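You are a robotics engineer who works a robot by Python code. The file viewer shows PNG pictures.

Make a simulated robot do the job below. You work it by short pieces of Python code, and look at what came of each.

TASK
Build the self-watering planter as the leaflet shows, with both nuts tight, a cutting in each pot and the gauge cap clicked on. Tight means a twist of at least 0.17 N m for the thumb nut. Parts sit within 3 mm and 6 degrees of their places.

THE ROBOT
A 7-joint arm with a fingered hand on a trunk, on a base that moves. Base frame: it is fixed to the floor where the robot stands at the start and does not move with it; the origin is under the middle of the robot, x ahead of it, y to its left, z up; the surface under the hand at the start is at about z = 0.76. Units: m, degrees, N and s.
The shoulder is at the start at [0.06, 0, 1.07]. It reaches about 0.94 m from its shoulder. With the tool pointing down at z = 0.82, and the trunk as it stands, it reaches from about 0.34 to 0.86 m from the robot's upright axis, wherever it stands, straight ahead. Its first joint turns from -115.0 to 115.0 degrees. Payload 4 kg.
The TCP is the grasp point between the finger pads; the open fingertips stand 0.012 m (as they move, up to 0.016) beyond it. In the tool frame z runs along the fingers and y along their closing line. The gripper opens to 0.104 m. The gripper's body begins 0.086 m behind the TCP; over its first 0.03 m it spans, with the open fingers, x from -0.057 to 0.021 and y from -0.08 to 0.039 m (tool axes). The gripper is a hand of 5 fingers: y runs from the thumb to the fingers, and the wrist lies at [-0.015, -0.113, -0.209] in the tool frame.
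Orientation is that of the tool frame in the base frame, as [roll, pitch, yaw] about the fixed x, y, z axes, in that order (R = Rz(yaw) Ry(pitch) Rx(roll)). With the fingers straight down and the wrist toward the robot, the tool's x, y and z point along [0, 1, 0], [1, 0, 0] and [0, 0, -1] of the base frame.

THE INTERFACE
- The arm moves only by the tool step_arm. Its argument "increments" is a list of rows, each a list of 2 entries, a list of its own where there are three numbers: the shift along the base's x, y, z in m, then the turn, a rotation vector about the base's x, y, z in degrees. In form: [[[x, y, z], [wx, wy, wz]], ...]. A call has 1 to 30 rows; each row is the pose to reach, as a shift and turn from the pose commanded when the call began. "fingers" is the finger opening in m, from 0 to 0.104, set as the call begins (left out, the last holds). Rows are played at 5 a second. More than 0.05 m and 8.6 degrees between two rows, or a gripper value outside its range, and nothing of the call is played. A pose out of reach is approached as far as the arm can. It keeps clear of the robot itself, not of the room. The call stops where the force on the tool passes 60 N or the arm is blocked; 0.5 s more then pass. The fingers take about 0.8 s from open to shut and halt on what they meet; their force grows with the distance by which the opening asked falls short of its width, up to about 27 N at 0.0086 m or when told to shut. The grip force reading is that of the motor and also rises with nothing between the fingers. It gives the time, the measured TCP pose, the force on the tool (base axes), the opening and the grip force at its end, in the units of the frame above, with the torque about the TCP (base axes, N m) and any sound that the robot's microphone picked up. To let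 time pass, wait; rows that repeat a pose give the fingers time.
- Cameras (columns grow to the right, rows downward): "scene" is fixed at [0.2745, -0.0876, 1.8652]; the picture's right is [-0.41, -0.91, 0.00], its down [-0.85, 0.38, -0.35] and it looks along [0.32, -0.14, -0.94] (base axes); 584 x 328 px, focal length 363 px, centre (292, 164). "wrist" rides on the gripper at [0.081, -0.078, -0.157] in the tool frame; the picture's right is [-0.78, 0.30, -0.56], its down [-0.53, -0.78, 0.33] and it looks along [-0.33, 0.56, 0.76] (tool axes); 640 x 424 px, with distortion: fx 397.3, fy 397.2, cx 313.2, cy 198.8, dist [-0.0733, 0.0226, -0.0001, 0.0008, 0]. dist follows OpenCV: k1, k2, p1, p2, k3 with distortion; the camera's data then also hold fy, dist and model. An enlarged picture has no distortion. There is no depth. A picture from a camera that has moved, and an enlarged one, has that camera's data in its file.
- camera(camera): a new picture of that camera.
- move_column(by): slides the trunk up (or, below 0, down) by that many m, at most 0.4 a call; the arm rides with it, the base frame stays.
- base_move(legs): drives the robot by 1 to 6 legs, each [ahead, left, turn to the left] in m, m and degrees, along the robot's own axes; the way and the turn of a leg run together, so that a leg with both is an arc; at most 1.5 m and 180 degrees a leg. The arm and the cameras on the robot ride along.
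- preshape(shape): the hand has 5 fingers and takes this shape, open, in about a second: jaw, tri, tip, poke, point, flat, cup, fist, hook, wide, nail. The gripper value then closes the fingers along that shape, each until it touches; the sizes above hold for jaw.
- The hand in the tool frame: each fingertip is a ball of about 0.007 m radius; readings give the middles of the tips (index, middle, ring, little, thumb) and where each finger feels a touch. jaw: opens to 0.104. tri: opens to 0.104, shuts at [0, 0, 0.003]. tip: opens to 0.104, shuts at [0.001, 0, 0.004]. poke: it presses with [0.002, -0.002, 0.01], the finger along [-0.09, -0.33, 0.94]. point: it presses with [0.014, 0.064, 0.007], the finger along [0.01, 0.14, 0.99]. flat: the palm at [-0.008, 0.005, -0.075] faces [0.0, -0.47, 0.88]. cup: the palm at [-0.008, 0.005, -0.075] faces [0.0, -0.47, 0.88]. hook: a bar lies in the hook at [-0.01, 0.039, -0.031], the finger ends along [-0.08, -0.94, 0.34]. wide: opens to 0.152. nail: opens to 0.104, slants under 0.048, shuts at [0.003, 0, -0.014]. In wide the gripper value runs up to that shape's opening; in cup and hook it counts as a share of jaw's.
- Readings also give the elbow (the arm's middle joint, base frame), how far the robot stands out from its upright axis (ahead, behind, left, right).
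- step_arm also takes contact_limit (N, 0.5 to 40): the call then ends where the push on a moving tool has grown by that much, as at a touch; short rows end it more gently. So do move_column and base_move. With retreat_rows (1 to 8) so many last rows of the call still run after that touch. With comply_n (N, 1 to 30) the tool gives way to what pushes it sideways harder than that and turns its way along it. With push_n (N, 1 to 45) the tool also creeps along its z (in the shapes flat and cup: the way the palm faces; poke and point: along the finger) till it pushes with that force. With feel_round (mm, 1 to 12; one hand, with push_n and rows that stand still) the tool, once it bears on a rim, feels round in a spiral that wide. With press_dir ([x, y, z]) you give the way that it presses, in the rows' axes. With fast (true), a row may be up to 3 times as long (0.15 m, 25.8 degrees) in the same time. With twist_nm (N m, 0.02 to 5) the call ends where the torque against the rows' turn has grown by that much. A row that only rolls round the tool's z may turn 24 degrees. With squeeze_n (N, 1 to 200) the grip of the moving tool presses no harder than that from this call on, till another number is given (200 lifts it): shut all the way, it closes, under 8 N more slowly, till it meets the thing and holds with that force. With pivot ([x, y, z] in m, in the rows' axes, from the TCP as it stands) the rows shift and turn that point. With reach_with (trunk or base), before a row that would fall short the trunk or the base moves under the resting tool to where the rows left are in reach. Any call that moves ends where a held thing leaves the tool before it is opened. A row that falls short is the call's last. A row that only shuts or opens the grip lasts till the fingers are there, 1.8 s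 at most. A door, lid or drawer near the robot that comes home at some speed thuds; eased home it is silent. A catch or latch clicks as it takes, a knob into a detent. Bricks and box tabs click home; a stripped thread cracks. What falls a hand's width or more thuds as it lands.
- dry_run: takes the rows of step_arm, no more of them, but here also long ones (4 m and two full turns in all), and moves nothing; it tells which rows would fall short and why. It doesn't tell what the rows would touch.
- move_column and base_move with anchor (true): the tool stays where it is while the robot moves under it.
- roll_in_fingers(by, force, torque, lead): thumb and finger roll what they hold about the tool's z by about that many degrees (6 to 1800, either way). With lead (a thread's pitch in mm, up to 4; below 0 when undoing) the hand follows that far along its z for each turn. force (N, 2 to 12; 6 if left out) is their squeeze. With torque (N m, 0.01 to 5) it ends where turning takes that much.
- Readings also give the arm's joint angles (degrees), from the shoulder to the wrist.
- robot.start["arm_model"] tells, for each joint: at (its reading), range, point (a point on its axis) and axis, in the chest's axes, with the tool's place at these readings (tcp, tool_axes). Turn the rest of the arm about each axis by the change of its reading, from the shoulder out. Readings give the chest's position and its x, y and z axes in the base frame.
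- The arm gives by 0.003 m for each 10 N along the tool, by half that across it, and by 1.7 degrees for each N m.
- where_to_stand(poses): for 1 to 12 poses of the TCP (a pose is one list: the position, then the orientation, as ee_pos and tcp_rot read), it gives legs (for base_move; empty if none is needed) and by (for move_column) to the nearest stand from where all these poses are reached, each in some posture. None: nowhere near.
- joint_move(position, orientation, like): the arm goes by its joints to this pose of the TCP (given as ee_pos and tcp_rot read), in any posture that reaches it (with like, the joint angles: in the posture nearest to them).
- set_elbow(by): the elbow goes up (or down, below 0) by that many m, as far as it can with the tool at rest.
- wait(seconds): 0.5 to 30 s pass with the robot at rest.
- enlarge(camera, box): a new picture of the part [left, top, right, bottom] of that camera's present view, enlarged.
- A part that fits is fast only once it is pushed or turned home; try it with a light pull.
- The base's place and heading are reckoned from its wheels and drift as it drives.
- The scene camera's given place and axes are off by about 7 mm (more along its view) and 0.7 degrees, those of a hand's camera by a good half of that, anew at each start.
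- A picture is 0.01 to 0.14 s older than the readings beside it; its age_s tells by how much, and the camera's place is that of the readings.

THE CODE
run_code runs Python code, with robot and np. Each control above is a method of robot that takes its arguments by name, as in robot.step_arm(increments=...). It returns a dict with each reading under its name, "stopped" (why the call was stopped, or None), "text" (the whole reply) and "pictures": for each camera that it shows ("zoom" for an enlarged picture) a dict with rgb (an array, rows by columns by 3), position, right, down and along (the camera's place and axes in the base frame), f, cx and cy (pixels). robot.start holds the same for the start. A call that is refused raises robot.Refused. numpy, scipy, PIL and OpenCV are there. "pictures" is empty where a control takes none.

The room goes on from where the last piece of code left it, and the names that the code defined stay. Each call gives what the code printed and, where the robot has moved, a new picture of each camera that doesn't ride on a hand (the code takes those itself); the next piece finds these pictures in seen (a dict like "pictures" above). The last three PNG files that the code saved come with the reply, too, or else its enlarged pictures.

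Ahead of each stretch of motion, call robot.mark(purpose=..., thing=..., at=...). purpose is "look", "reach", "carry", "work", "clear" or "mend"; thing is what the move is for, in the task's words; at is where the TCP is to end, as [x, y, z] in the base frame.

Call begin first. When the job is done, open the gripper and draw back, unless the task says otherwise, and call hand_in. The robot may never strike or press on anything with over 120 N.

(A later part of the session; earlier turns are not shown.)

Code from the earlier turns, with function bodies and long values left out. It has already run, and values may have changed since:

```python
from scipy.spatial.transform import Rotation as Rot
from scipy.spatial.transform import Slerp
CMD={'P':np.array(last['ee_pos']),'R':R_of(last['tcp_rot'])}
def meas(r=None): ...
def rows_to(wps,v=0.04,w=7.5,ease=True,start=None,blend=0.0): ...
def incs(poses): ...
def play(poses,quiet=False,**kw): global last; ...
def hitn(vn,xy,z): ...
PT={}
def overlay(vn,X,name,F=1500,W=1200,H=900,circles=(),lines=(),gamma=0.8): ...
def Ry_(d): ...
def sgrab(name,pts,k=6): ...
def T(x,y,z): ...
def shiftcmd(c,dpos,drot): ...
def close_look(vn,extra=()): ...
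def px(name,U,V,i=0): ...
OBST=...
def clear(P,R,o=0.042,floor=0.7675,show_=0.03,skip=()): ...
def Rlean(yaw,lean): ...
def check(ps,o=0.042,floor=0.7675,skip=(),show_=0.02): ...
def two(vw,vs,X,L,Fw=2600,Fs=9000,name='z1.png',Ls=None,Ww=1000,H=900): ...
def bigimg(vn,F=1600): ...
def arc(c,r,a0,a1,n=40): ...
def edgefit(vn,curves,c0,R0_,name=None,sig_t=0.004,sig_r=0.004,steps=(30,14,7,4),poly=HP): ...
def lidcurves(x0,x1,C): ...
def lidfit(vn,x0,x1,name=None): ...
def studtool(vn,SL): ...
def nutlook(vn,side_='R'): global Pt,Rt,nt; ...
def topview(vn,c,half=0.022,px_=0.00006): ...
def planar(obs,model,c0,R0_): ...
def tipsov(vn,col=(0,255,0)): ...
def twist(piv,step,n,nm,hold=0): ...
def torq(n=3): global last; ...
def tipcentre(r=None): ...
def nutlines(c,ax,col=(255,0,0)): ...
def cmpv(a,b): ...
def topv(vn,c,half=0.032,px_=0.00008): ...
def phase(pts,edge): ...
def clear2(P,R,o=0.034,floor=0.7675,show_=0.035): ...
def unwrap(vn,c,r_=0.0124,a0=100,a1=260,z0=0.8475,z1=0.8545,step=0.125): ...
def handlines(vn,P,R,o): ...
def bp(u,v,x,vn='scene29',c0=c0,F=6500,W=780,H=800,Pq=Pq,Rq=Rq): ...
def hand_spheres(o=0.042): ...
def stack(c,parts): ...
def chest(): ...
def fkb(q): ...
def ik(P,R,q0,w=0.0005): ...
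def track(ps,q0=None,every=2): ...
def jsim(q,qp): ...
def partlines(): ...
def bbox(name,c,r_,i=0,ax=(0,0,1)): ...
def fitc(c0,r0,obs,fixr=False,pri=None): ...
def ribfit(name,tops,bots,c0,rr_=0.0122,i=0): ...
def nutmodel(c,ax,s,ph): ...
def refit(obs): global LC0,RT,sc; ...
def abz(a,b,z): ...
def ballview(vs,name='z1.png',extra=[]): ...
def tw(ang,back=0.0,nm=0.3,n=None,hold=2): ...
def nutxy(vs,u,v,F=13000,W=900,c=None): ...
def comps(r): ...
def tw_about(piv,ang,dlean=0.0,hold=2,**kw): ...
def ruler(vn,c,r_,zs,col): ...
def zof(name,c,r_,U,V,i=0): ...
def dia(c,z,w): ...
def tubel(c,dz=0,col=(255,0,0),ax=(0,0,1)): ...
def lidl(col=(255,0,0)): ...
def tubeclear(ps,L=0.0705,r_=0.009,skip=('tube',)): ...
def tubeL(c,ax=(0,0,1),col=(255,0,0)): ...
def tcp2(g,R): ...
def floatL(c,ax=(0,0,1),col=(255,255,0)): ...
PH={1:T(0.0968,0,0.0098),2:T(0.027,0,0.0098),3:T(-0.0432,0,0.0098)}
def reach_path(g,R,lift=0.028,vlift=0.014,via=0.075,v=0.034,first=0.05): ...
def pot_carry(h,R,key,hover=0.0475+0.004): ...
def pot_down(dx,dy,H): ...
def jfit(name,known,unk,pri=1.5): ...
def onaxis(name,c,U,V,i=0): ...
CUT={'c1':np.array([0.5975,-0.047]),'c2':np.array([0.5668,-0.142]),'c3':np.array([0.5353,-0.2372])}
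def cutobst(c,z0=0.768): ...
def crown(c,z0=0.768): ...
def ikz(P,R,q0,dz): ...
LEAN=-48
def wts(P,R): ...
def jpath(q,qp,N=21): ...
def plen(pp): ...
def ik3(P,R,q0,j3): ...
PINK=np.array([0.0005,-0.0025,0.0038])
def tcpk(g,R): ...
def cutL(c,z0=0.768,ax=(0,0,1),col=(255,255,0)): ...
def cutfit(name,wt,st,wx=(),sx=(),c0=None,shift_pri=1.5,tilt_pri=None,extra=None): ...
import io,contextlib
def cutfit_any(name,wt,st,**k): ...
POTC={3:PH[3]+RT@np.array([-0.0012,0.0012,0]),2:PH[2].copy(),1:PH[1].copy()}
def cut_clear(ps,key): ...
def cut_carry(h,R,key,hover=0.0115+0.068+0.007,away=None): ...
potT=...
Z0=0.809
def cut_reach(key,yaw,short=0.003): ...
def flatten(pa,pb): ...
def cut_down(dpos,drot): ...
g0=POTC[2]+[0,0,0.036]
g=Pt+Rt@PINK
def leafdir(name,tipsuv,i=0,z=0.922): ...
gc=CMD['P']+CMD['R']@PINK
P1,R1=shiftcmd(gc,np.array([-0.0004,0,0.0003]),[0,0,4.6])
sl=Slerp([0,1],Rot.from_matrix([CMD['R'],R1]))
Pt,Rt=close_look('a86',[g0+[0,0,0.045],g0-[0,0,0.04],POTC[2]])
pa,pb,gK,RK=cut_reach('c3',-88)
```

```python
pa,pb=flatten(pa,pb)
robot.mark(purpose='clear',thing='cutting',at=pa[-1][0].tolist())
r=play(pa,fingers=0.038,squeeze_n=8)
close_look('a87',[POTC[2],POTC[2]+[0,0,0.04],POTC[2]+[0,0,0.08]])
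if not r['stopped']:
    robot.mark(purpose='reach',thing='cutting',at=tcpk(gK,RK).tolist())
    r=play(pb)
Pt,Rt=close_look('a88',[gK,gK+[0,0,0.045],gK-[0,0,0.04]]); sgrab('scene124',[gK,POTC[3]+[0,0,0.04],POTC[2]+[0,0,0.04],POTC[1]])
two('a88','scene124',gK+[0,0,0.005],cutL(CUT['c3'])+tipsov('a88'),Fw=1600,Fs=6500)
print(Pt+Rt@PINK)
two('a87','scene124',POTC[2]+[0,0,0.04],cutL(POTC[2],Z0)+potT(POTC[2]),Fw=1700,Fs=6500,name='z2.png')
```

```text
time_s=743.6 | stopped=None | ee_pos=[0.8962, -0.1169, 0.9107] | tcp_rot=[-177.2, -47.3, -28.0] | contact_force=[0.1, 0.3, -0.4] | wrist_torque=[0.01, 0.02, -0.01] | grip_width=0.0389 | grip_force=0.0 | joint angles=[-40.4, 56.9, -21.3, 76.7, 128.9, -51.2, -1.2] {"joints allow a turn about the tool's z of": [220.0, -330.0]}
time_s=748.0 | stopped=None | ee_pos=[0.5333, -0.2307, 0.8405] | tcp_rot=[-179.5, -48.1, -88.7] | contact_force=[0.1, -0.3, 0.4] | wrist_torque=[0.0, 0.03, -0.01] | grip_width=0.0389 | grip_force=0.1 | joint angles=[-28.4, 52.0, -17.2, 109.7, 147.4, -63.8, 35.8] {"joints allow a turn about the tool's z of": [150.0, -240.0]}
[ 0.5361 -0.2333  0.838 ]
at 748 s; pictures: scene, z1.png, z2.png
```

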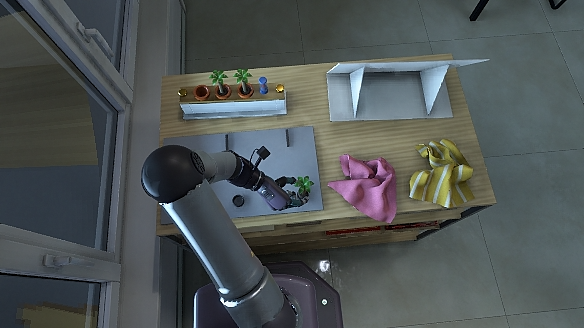

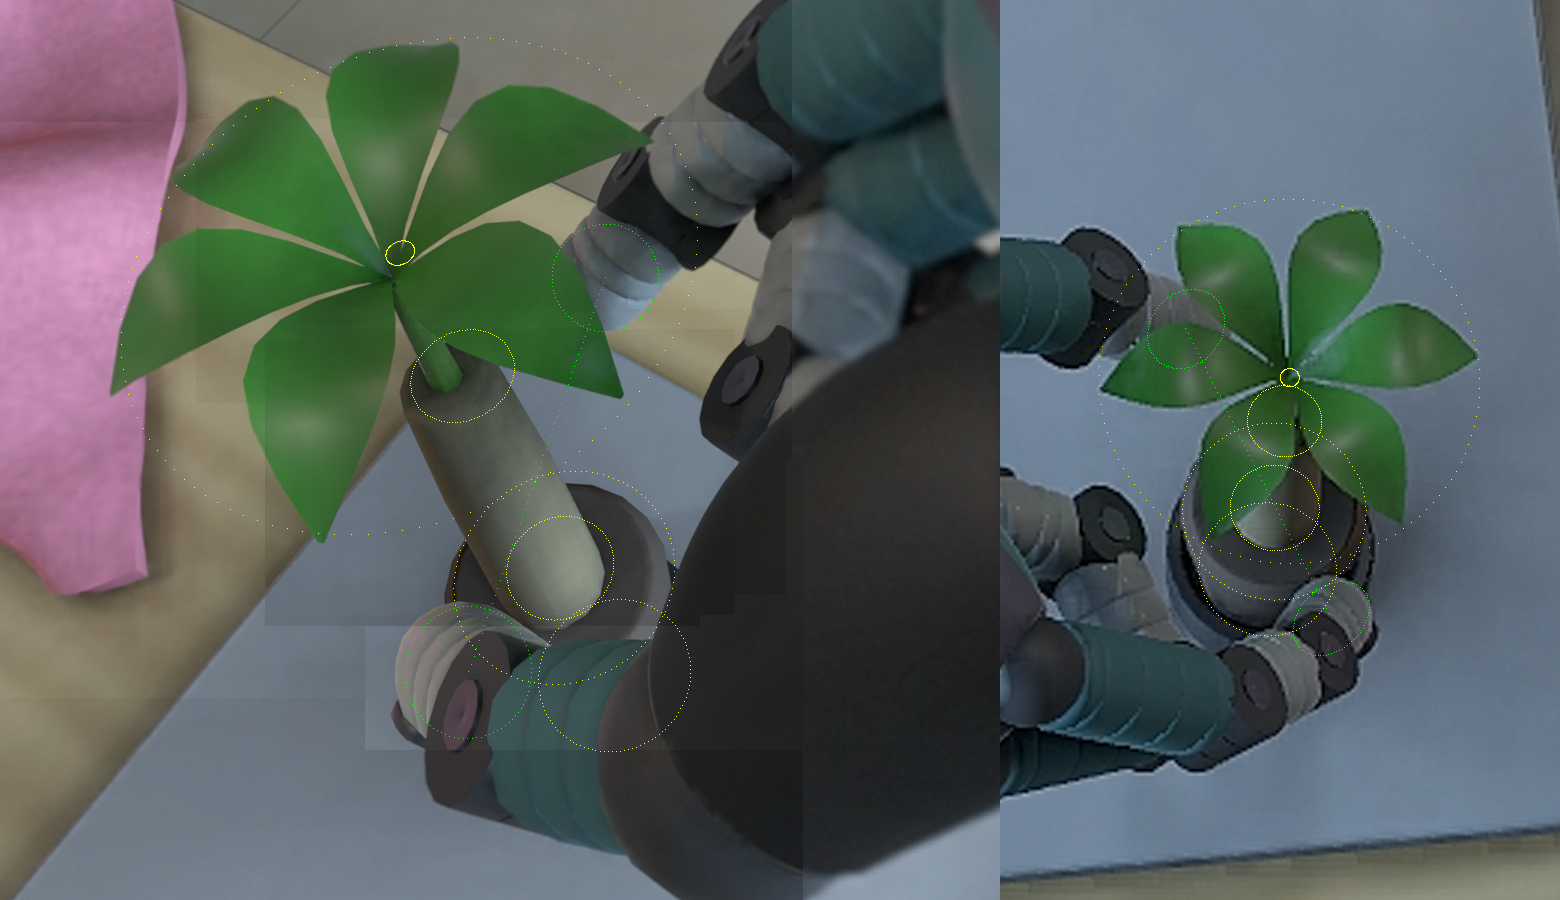

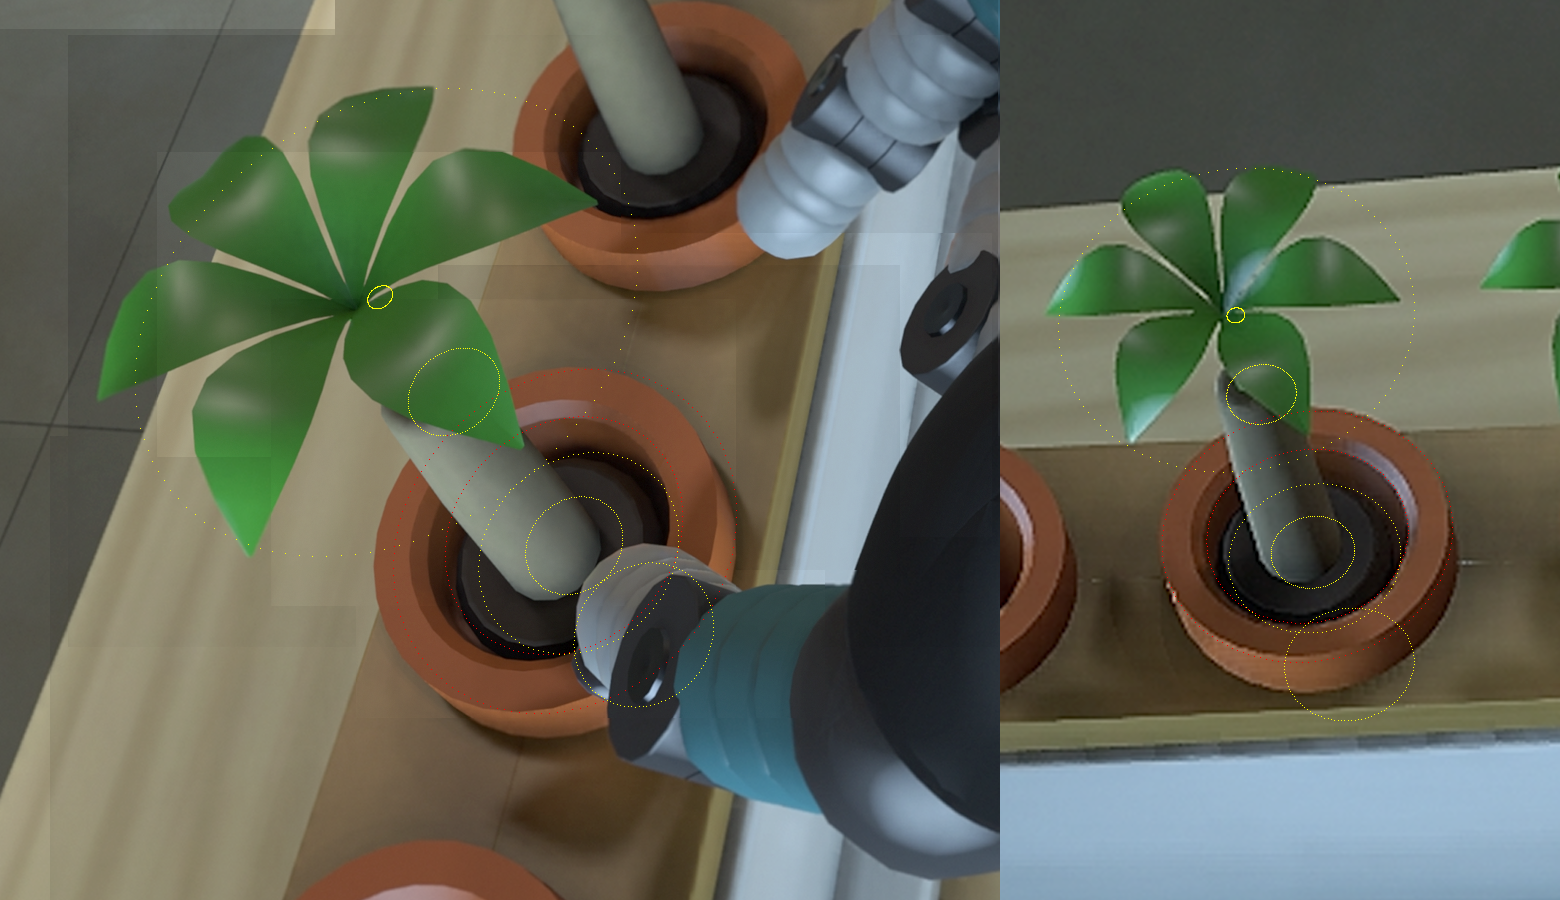

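```python
yb=RK[:,1]; fw=np.cross([0,0,1],yb)
P1=CMD['P']+fw*0.004+[0,0,-0.002]
r=play([(P1,RK),(P1,RK)],quiet=True)
r=play([(P1,RK)]*2,fingers=0,squeeze_n=8)
print(r['fingertips'])
Pt,Rt=close_look('a89',[gK,gK+[0,0,0.045],gK-[0,0,0.04]]); sgrab('scene125',[gK])
two('a89','scene125',gK+[0,0,0.005],cutL(CUT['c3'])+tipsov('a89'),Fw=1600,Fs=6500)
print(Pt+Rt@PINK)
overlay('scene124',POTC[2]+[0,0,0.03],'z2.png',F=6500,W=1560,H=760,lines=sum([potT(PH[h])+cutL(PH[h],Z0)[1:] for h in (2,3)],[])+potT(PH[1]))
```

```text
time_s=750.8 | stopped=None | ee_pos=[0.5339, -0.2352, 0.8393] | tcp_rot=[-179.5, -48.1, -88.7] | contact_force=[-0.3, 0.2, -0.5] | wrist_torque=[-0.04, -0.01, 0.01] | grip_width=0.005 | grip_force=7.7 | joint angles=[-27.9, 52.4, -17.4, 109.6, 147.1, -63.3, 35.7] {'mean force': [-0.13, 0.05, 0.21], 'touch': [[0.0015, 0.0029, 0.0046], None, None, None, [0.0003, -0.0104, 0.0029]], "joints allow a turn about the tool's z of": [150.0, -240.0]}
[[0.0009, 0.0081, 0.0055], [-0.008, -0.0042, -0.0557], [-0.0242, -0.0054, -0.0642], [-0.0354, -0.006, -0.0692], [0.0002, -0.0155, 0.0028]]
[ 0.5361 -0.2383  0.8374]
at 751 s; pictures: scene, z1.png, z2.png
```

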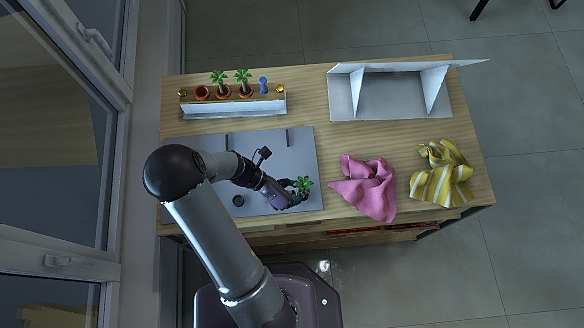

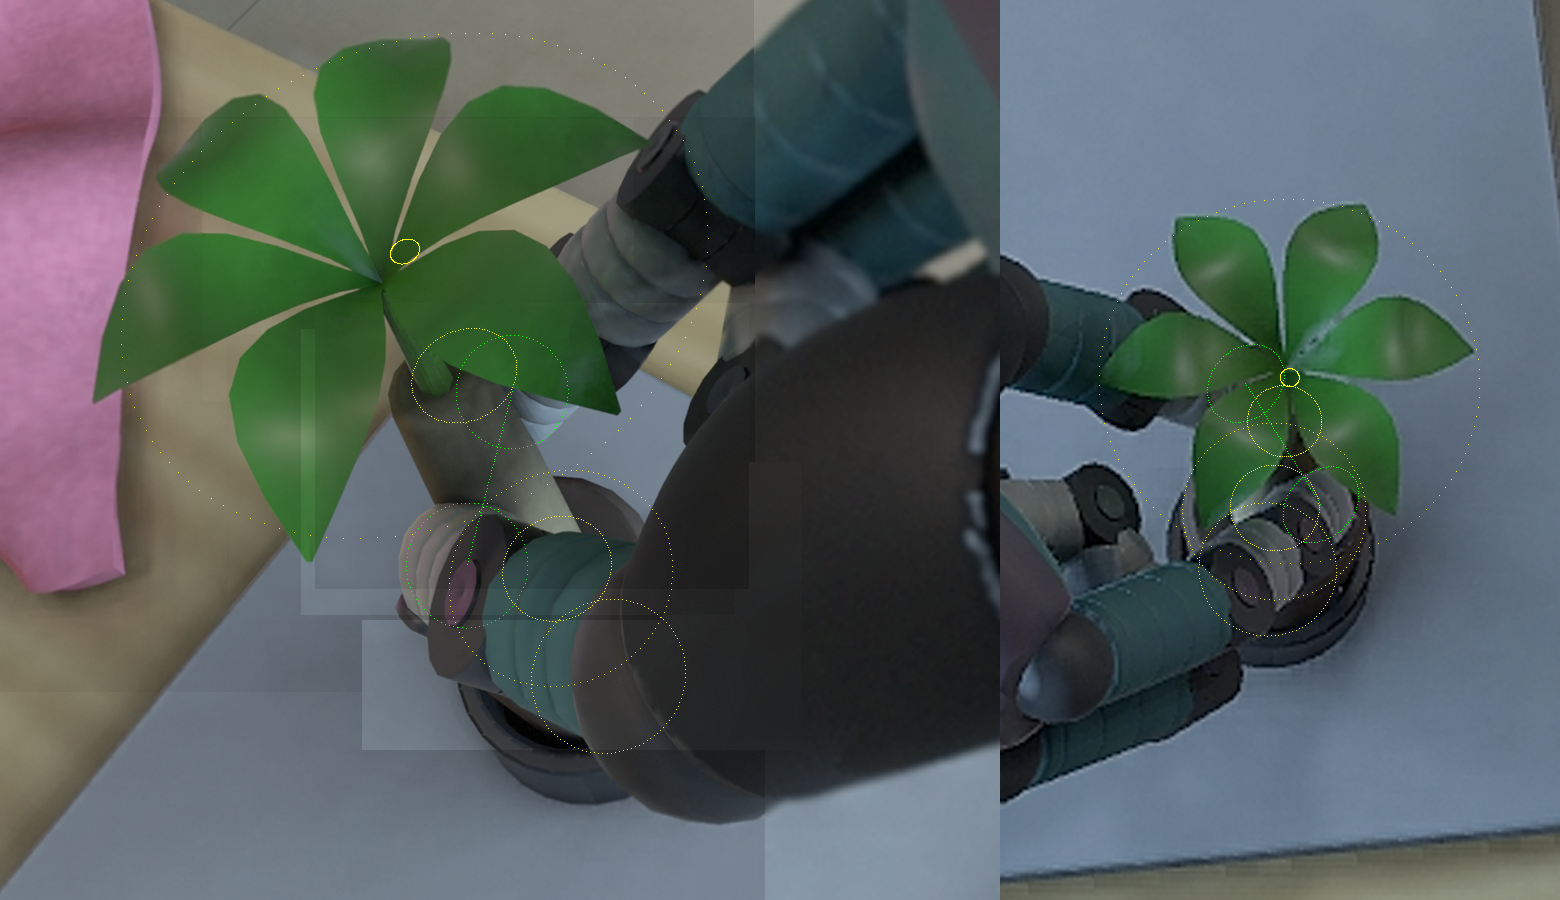

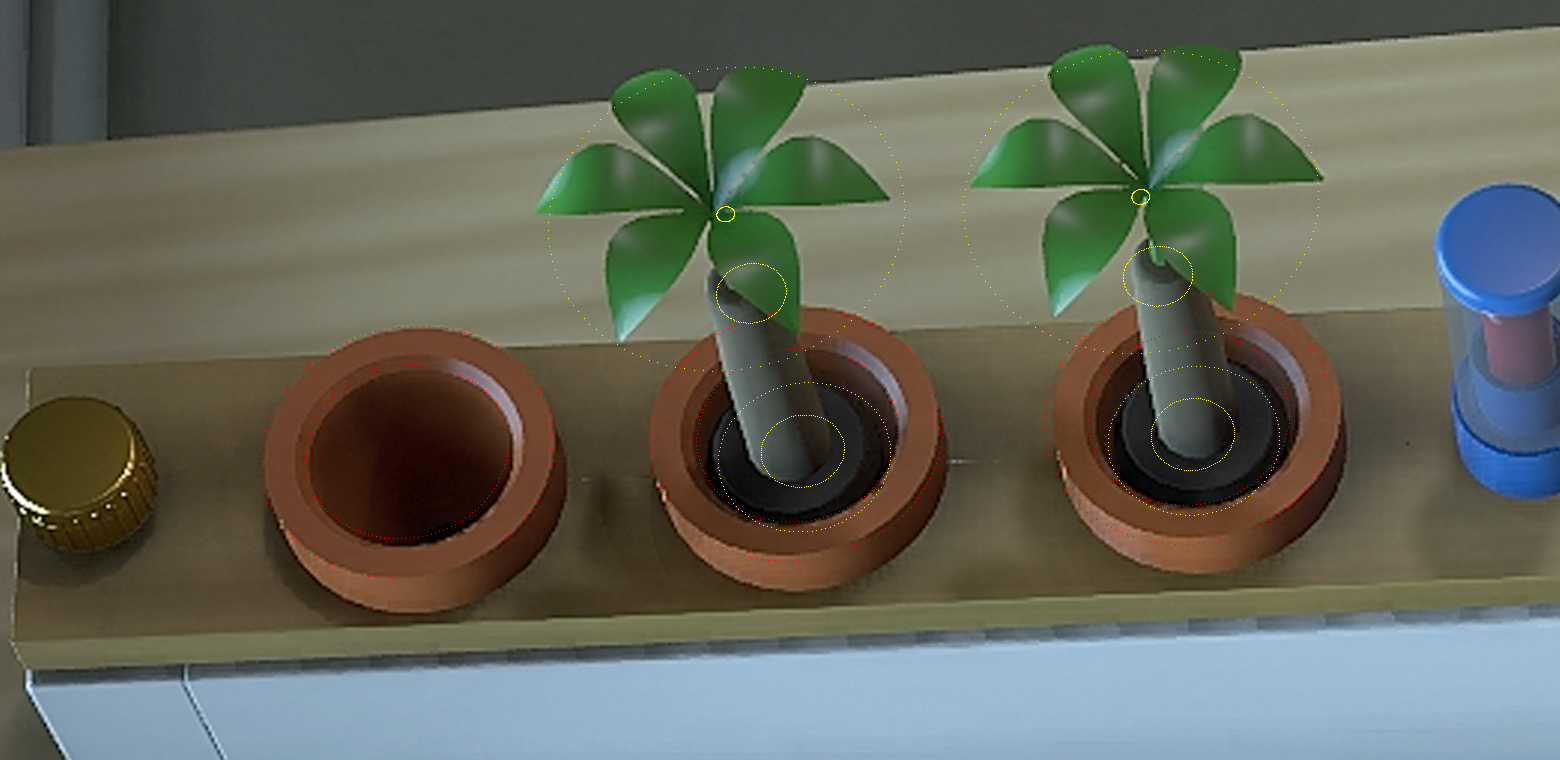

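```python
RQ2=Rlean(-88+57.3,LEAN)
buf=io.StringIO()
with contextlib.redirect_stdout(buf): ps=cut_carry(1,RQ2,'c3')
txt=buf.getvalue(); print(txt)
Pe=ps[-1][0]; dn=[(Pe-[0,0,d],RQ2) for d in np.linspace(0,0.052,10)]
print('descent',check(dn,o=0.014,skip=('c3',),show_=0.03),cut_clear(dn,'c3'),'open',clear(dn[-1][0],RQ2,0.036,skip=('c3',)))
S,r_=hand_spheres(0.014); print('bmax',max(((p+S@R_.T)[:,:2]@[0.324,0.946]+r_).max() for p,R_ in ps))
```

```text
0 [-28.  52. -17. 110. 147. -63.  35.] dq 1.0 err 0 0 elbow [0.53 0.02 1.29]
5 [-32.  43. -17. 107. 143. -72.  29.] dq 2.0 err 0 0 elbow [0.49 0.03 1.33]
10 [-35.  46. -13.  95. 137. -75.  21.] dq 3.0 err 0 0 elbow [0.5  0.04 1.32]
15 [-37.  51. -12.  81. 131. -74.  10.] dq 3.0 err 0 0 elbow [0.51 0.06 1.3 ]
20 [-37.  59. -11.  64. 127. -71.  -3.] dq 4.0 err 0 0 elbow [0.54 0.07 1.26]
24 [-36.  67. -10.  51. 128. -72.  -8.] dq 0.0 err 0 0 elbow [0.56 0.07 1.22]
25 hand {'k2': 10} cutting {'trough': 35, 'pot2': 26, 'pot3': 21, 'k2': 8}
[ 0.536 -0.239  0.841] [ 0.536 -0.239  0.848] [ 0.539 -0.238  0.869] [ 0.554 -0.231  0.884] [ 0.572 -0.224  0.897] [ 0.591 -0.217  0.909] [ 0.612 -0.208  0.914] [ 0.633 -0.199  0.916] [ 0.655 -0.191  0.919] [ 0.677 -0.182  0.921] [ 0.698 -0.173  0.924] [ 0.72  -0.164  0.927] [ 0.741 -0.156  0.929] [ 0.763 -0.147  0.932] [ 0.785 -0.138  0.934] [ 0.806 -0.129  0.937] [ 0.828 -0.12   0.939] [ 0.849 -0.112  0.942] [ 0.871 -0.103  0.944] [ 0.893 -0.094  0.944] [ 0.914 -0.085  0.944] [ 0.936 -0.076  0.943] [ 0.955 -0.069  0.936] [ 0.959 -0.067  0.928] [ 0.959 -0.067  0.928] every row is in reach
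fingertips at the last pose, as now bent (base frame): [[0.956, -0.076, 0.868], [0.919, -0.04, 0.902], [0.904, -0.028, 0.895], [0.895, -0.022, 0.891], [0.966, -0.055, 0.869]]

descent {'k2': 8, 'pot3': 14, 'trough': 27, 'pot2': 28, 'nutL': 28} {'trough': -31, 'tbase': 36, 'pot2': 29, 'pot3': -5, 'nutL': 30, 'k2': 10} open {'trough': 27, 'pot2': 20, 'pot3': 14, 'nutL': 21, 'k2': 12}
bmax 0.44029315885513165
at 751 s; pictures: scene
```

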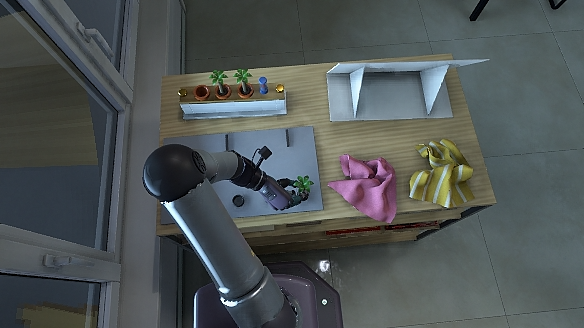

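```python
RQ2=Rlean(-88+56.5,LEAN)
P0,R0=CMD['P'].copy(),CMD['R'].copy(); Pe=tcpk(POTC[1]+[0.0008,0.0004,0.0865],RQ2); uf=np.array([0.975,-0.22,0])
sl=Slerp([0,1],Rot.from_matrix([R0,RQ2])); u=Pe-uf*0.09-P0; u[2]=0; u/=np.linalg.norm(u)
pb=rows_to([(P0+[0,0,0.035],R0),(P0+u*0.06+[0,0,0.075],sl(0.15).as_matrix()),(Pe-uf*0.09+[0,0,0.016],sl(0.95).as_matrix()),(Pe-uf*0.02+[0,0,0.016],RQ2),(Pe+[0,0,0.008],RQ2),(Pe,RQ2)],v=0.025,w=5,blend=1.0)
ps=[((P0*0.6+pb[0][0]*0.4),R0)]+pb+[pb[-1]]
OBST['k2']=cutobst(POTC[2]+np.array([0.0017,0.0016,0]),Z0)
c1_,c2_=check(ps,o=0.014,skip=('c3',),show_=0.04),cut_clear(ps[:-2],'c3'); t=robot.dry_run(increments=incs(ps))['text']; print(len(ps),c1_,c2_,t)
for p,R_ in ps[:5]+ps[-6:]: print((p+R_@PINK).round(3),end=' ')
if 'every row is in reach' in t and min(list(c1_.values())+list(c2_.values()))>=9:
    robot.mark(purpose='carry',thing='cutting',at=tcpk(POTC[1]+[0,0,0.036],RQ2).tolist())
    r=play(ps)
    g0=POTC[1]+[0,0,0.0865]
    Pt,Rt=close_look('a90',[g0+[0,0,0.045],g0-[0,0,0.04],POTC[1]]); sgrab('scene126',[g0])
    g=Pt+Rt@PINK; print(g)
    two('a90','scene126',g0-[0,0,0.01],cutL(g,g[2]-0.0687)+potT(POTC[1]),Fw=1400,Fs=6500)
    overlay('a90',POTC[1]+[0,0,0.015],'z2.png',F=3000,W=1000,H=900,lines=cutL(g,g[2]-0.0687)+potT(POTC[1]))
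```

```text
25 {'k2': 10} {'trough': 28, 'pot2': 35, 'pot3': 15, 'nutL': 36, 'k2': 25} every row is in reach
fingertips at the last pose, as now bent (base frame): [[0.957, -0.075, 0.928], [0.92, -0.039, 0.962], [0.906, -0.027, 0.955], [0.897, -0.021, 0.951], [0.967, -0.055, 0.929]]
[ 0.536 -0.239  0.841] [ 0.536 -0.239  0.848] [ 0.541 -0.236  0.869] [ 0.554 -0.228  0.885] [ 0.572 -0.218  0.899] [ 0.887 -0.051  0.944] [ 0.91  -0.055  0.944] [ 0.934 -0.06   0.943] [ 0.955 -0.065  0.937] [ 0.96  -0.066  0.928] [ 0.96  -0.066  0.928] time_s=756.2 | stopped=None | ee_pos=[0.9572, -0.0674, 0.93] | tcp_rot=[-179.7, -47.9, -32.2] | contact_force=[-1.1, 0.0, 0.3] | wrist_torque=[-0.01, -0.01, -0.01] | grip_width=0.0061 | grip_force=8.4 | joint angles=[-34.9, 67.3, -7.3, 48.8, 126.4, -74.2, -7.4] {'touch': [[0.0004, 0.0024, 0.004], None, None, None, [-0.0001, -0.0104, 0.0026]], "joints allow a turn about the tool's z of": [200.0, -360.0]}
[ 0.9599 -0.0675  0.9284]
at 756 s; pictures: scene, z1.png, z2.png
```

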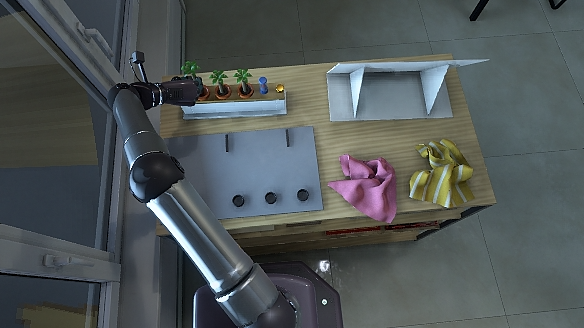

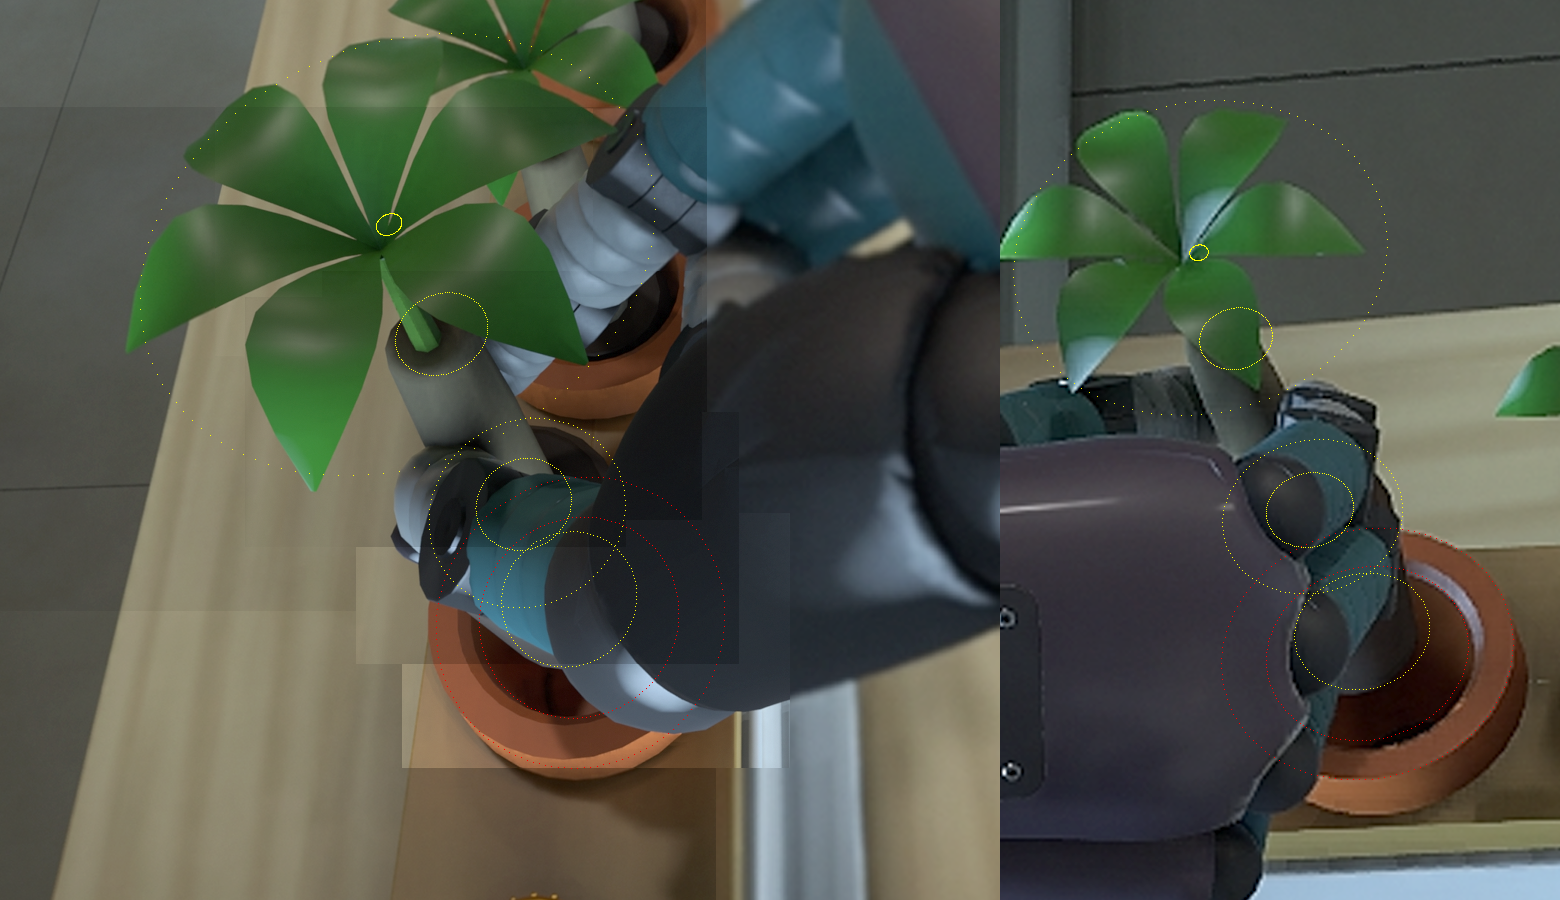

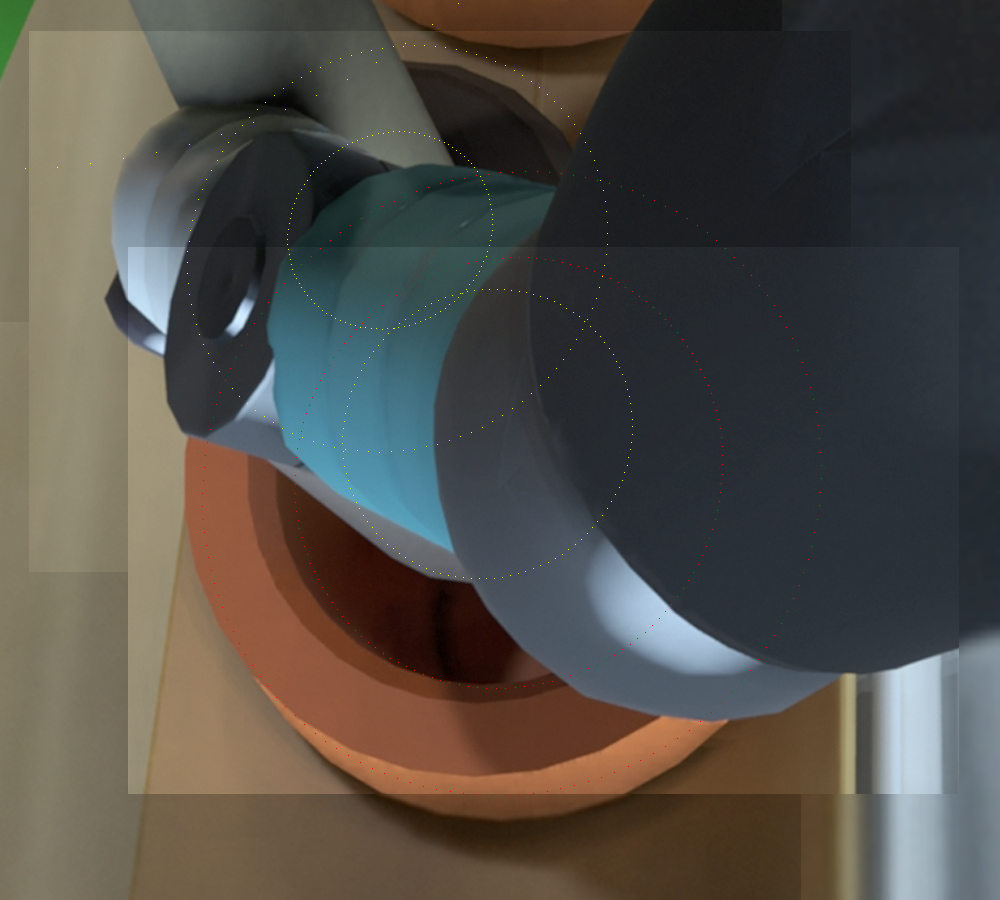

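```python
gc=CMD['P']+CMD['R']@PINK; z0=meas()[0][2]
P1,R1=shiftcmd(gc,np.array([-0.0003,-0.0015,-0.003]),[0.55,-0.2,1.5])
r=play([(P1,R1)]+[(P1-[0,0,d],R1) for d in (0.005,0.010,0.015,0.020,0.025,0.030,0.035,0.040,0.043,0.044)],contact_limit=2)
print('went',z0-meas()[0][2])
g0=POTC[1]+[0,0,0.04]
Pt,Rt=close_look('a91',[g0+[0,0,0.045],g0-[0,0,0.04],POTC[1]]); sgrab('scene127',[g0,POTC[2]+[0,0,0.05]])
g=Pt+Rt@PINK; print(g)
two('a91','scene127',g0,cutL(POTC[1],Z0+0.004)+potT(POTC[1]),Fw=1400,Fs=6500)
```

```text
time_s=758.7 | stopped=None | ee_pos=[0.9572, -0.0684, 0.885] | tcp_rot=[-179.0, -47.8, -31.1] | contact_force=[-0.1, 0.5, -0.6] | wrist_torque=[0.0, 0.0, -0.03] | grip_width=0.0061 | grip_force=7.6 | joint angles=[-35.2, 70.7, -8.5, 50.1, 126.3, -69.7, -4.2] {'touch': [[0.0015, 0.0026, 0.0046], None, None, None, [0.0, -0.01, 0.0029]], "joints allow a turn about the tool's z of": [200.0, -360.0]}
went 0.04500000000000004
[ 0.9597 -0.0679  0.8825]
at 759 s; pictures: scene, z1.png
```

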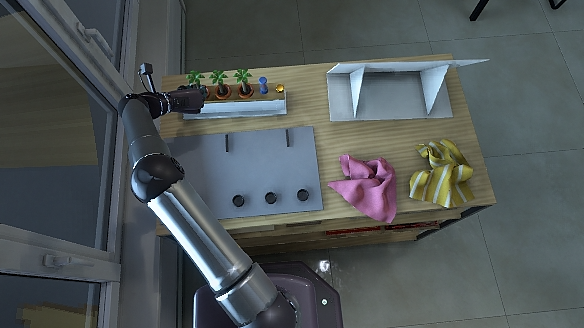

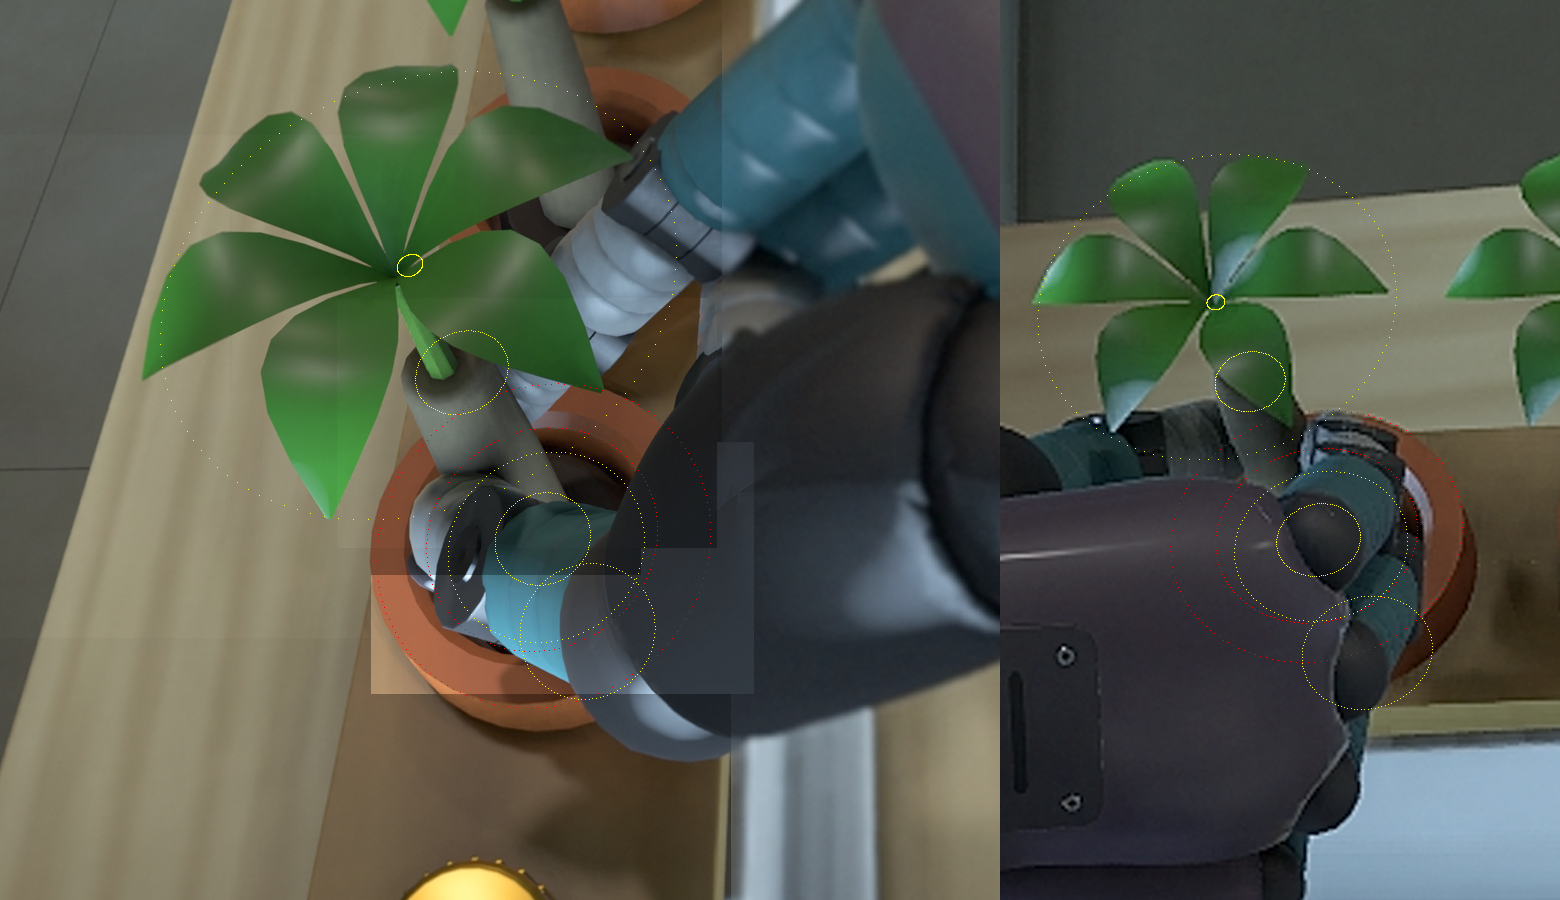

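```python
P0=CMD['P']+np.array([-0.0004,-0.0006,0]); R1=CMD['R'].copy(); z0=meas()[0][2]
r=play([(P0-[0,0,d],R1) for d in (0.0015,0.003,0.0045,0.0058,0.007,0.008,0.008)],contact_limit=1.8)
print('went',z0-meas()[0][2])
Pt,Rt=close_look('a92',[g0+[0,0,0.045],g0-[0,0,0.04],POTC[1]]); sgrab('scene128',[g0,POTC[2]+[0,0,0.05]])
g=Pt+Rt@PINK; print(g)
two('a92','scene128',g0,cutL(POTC[1],Z0)+potT(POTC[1]),Fw=1400,Fs=6500)
```

```text
time_s=760.1 | stopped=stopped in row 5: the force on the tool changed by as much as was asked; the commanded pose now lies on the row's line, as far along as the tool got | ee_pos=[0.9562, -0.0693, 0.8799] | tcp_rot=[-179.1, -47.8, -31.1] | contact_force=[-0.7, 0.8, 0.0] | wrist_torque=[0.03, 0.0, 0.01] | grip_width=0.0065 | grip_force=8.1 | joint angles=[-35.2, 71.1, -8.4, 50.1, 126.1, -69.6, -3.9] {'touch': [[0.0005, 0.0027, 0.004], None, None, None, [0.0011, -0.0101, 0.0026]], "joints allow a turn about the tool's z of": [200.0, -360.0], 'stopped in row 5': "the force on the tool changed by as much as was asked; the commanded pose now lies on the row's line, as far along as the tool got"}
went 0.005099999999999993
[ 0.9595 -0.0677  0.878 ]
at 760 s; pictures: scene, z1.png
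```

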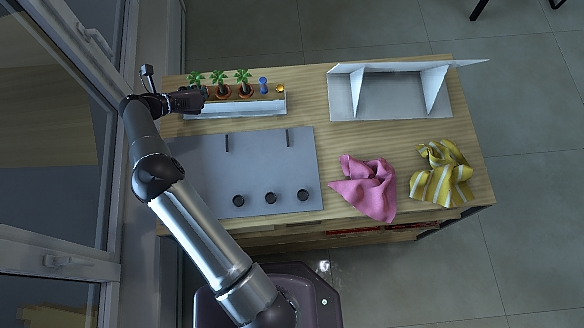

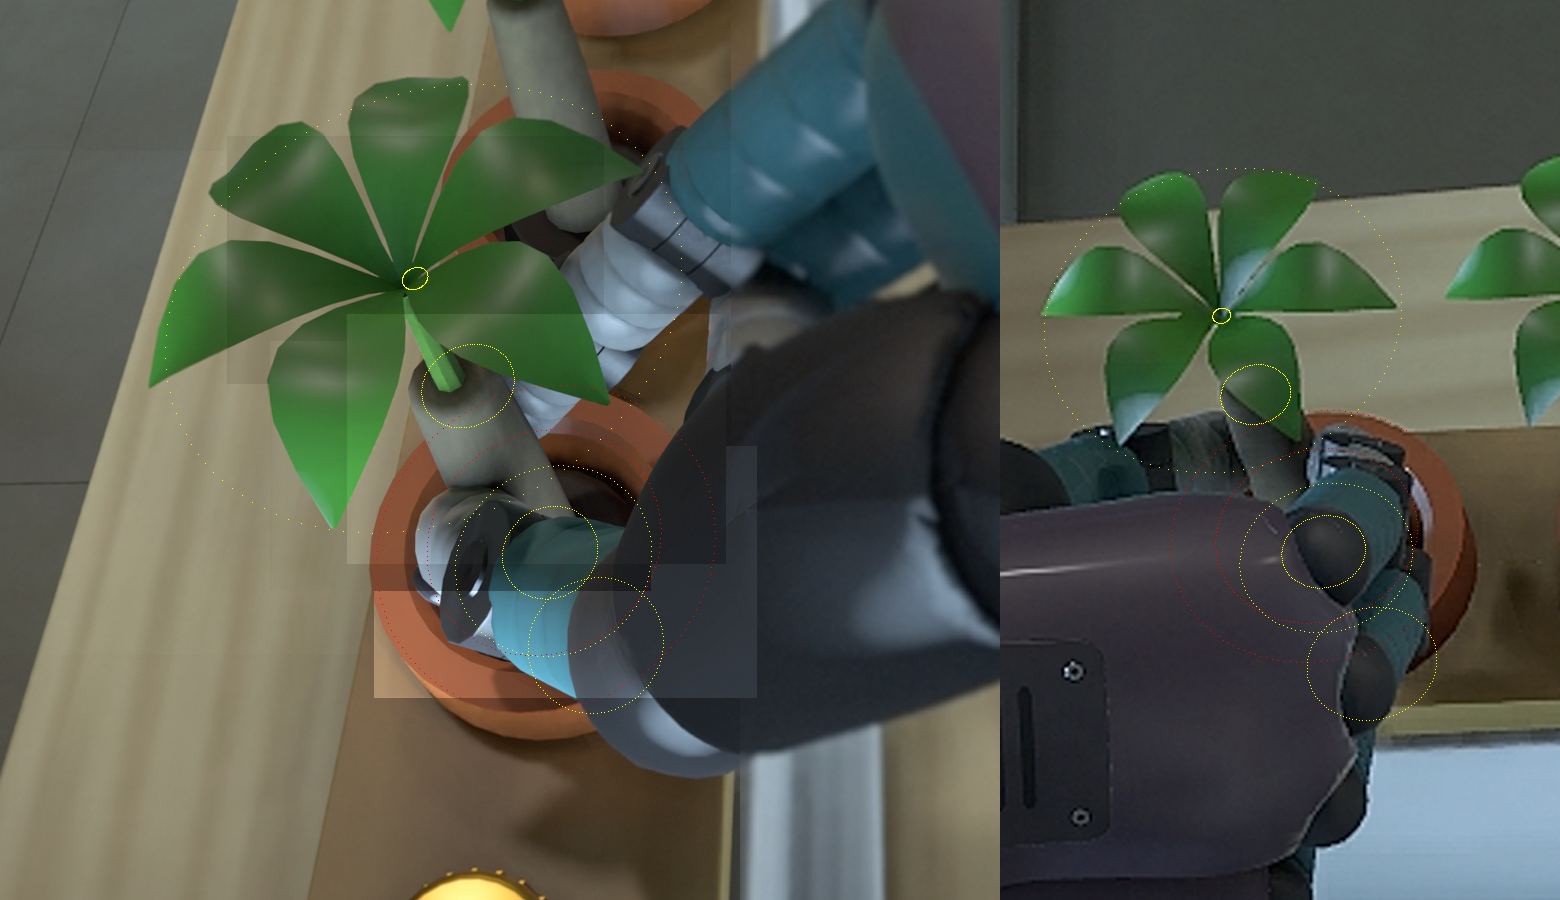

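```python
OBST.pop('c3',None); OBST['k1']=cutobst(POTC[1],Z0)
P0,R0=CMD['P'].copy(),CMD['R'].copy()
w1=P0-R0[:,2]*0.055-[0,0,0.007]
pa=[(P0,R0)]*2+rows_to([(w1,R0)],v=0.016)[:-1]
pb=rows_to([(w1+[-0.04,0.018,0.012],R0),(np.array([0.80,-0.02,0.945]),R0)],v=0.028,start=pa[-1],blend=0.6)
ps=pa+pb; print(check(ps,o=0.034,show_=0.03),robot.dry_run(increments=incs(ps))['text'])
robot.mark(purpose='clear',thing='cutting',at=ps[-1][0].tolist())
r=play(ps,fingers=0.034,squeeze_n=8)
pts=[T(x,0,0.0098)+[0,0,z] for x in (0.155,0.097,0.027,-0.043,-0.104,-0.155) for z in (0.0,)]+[POTC[h]+[0,0,0.07] for h in (1,2,3)]
Pt,Rt=close_look('a93',pts); sgrab('scene129',[T(x,0,0)+[0,0,z] for x in (0.13,0.03,-0.1) for z in (-0.03,0.04)])
overlay('scene129',T(0,0,0)+[0,0,0.0],'z1.png',F=4600,W=1560,H=850)
overlay('a93',T(0,0,0)+[0,0,0.01],'z2.png',F=1100,W=1200,H=1000)
```

```text
{'trough': 29, 'pot2': 21, 'pot3': 16, 'nutL': 24, 'k2': 10, 'k1': 6} every row is in reach
fingertips at the last pose, as now bent (base frame): [[0.8, -0.027, 0.944], [0.759, 0.008, 0.979], [0.747, 0.018, 0.972], [0.736, 0.025, 0.967], [0.81, -0.008, 0.946]]
time_s=763.8 | stopped=None | ee_pos=[0.8005, -0.0176, 0.9454] | tcp_rot=[-179.2, -47.9, -30.9] | contact_force=[-0.3, -0.1, 0.3] | wrist_torque=[0.0, -0.01, 0.06] | grip_width=0.036 | grip_force=0.0 | joint angles=[-46.7, 45.5, -7.7, 89.6, 123.8, -69.1, 12.4] {"joints allow a turn about the tool's z of": [190.0, -360.0]}
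at 764 s; pictures: scene, z1.png, z2.png
```

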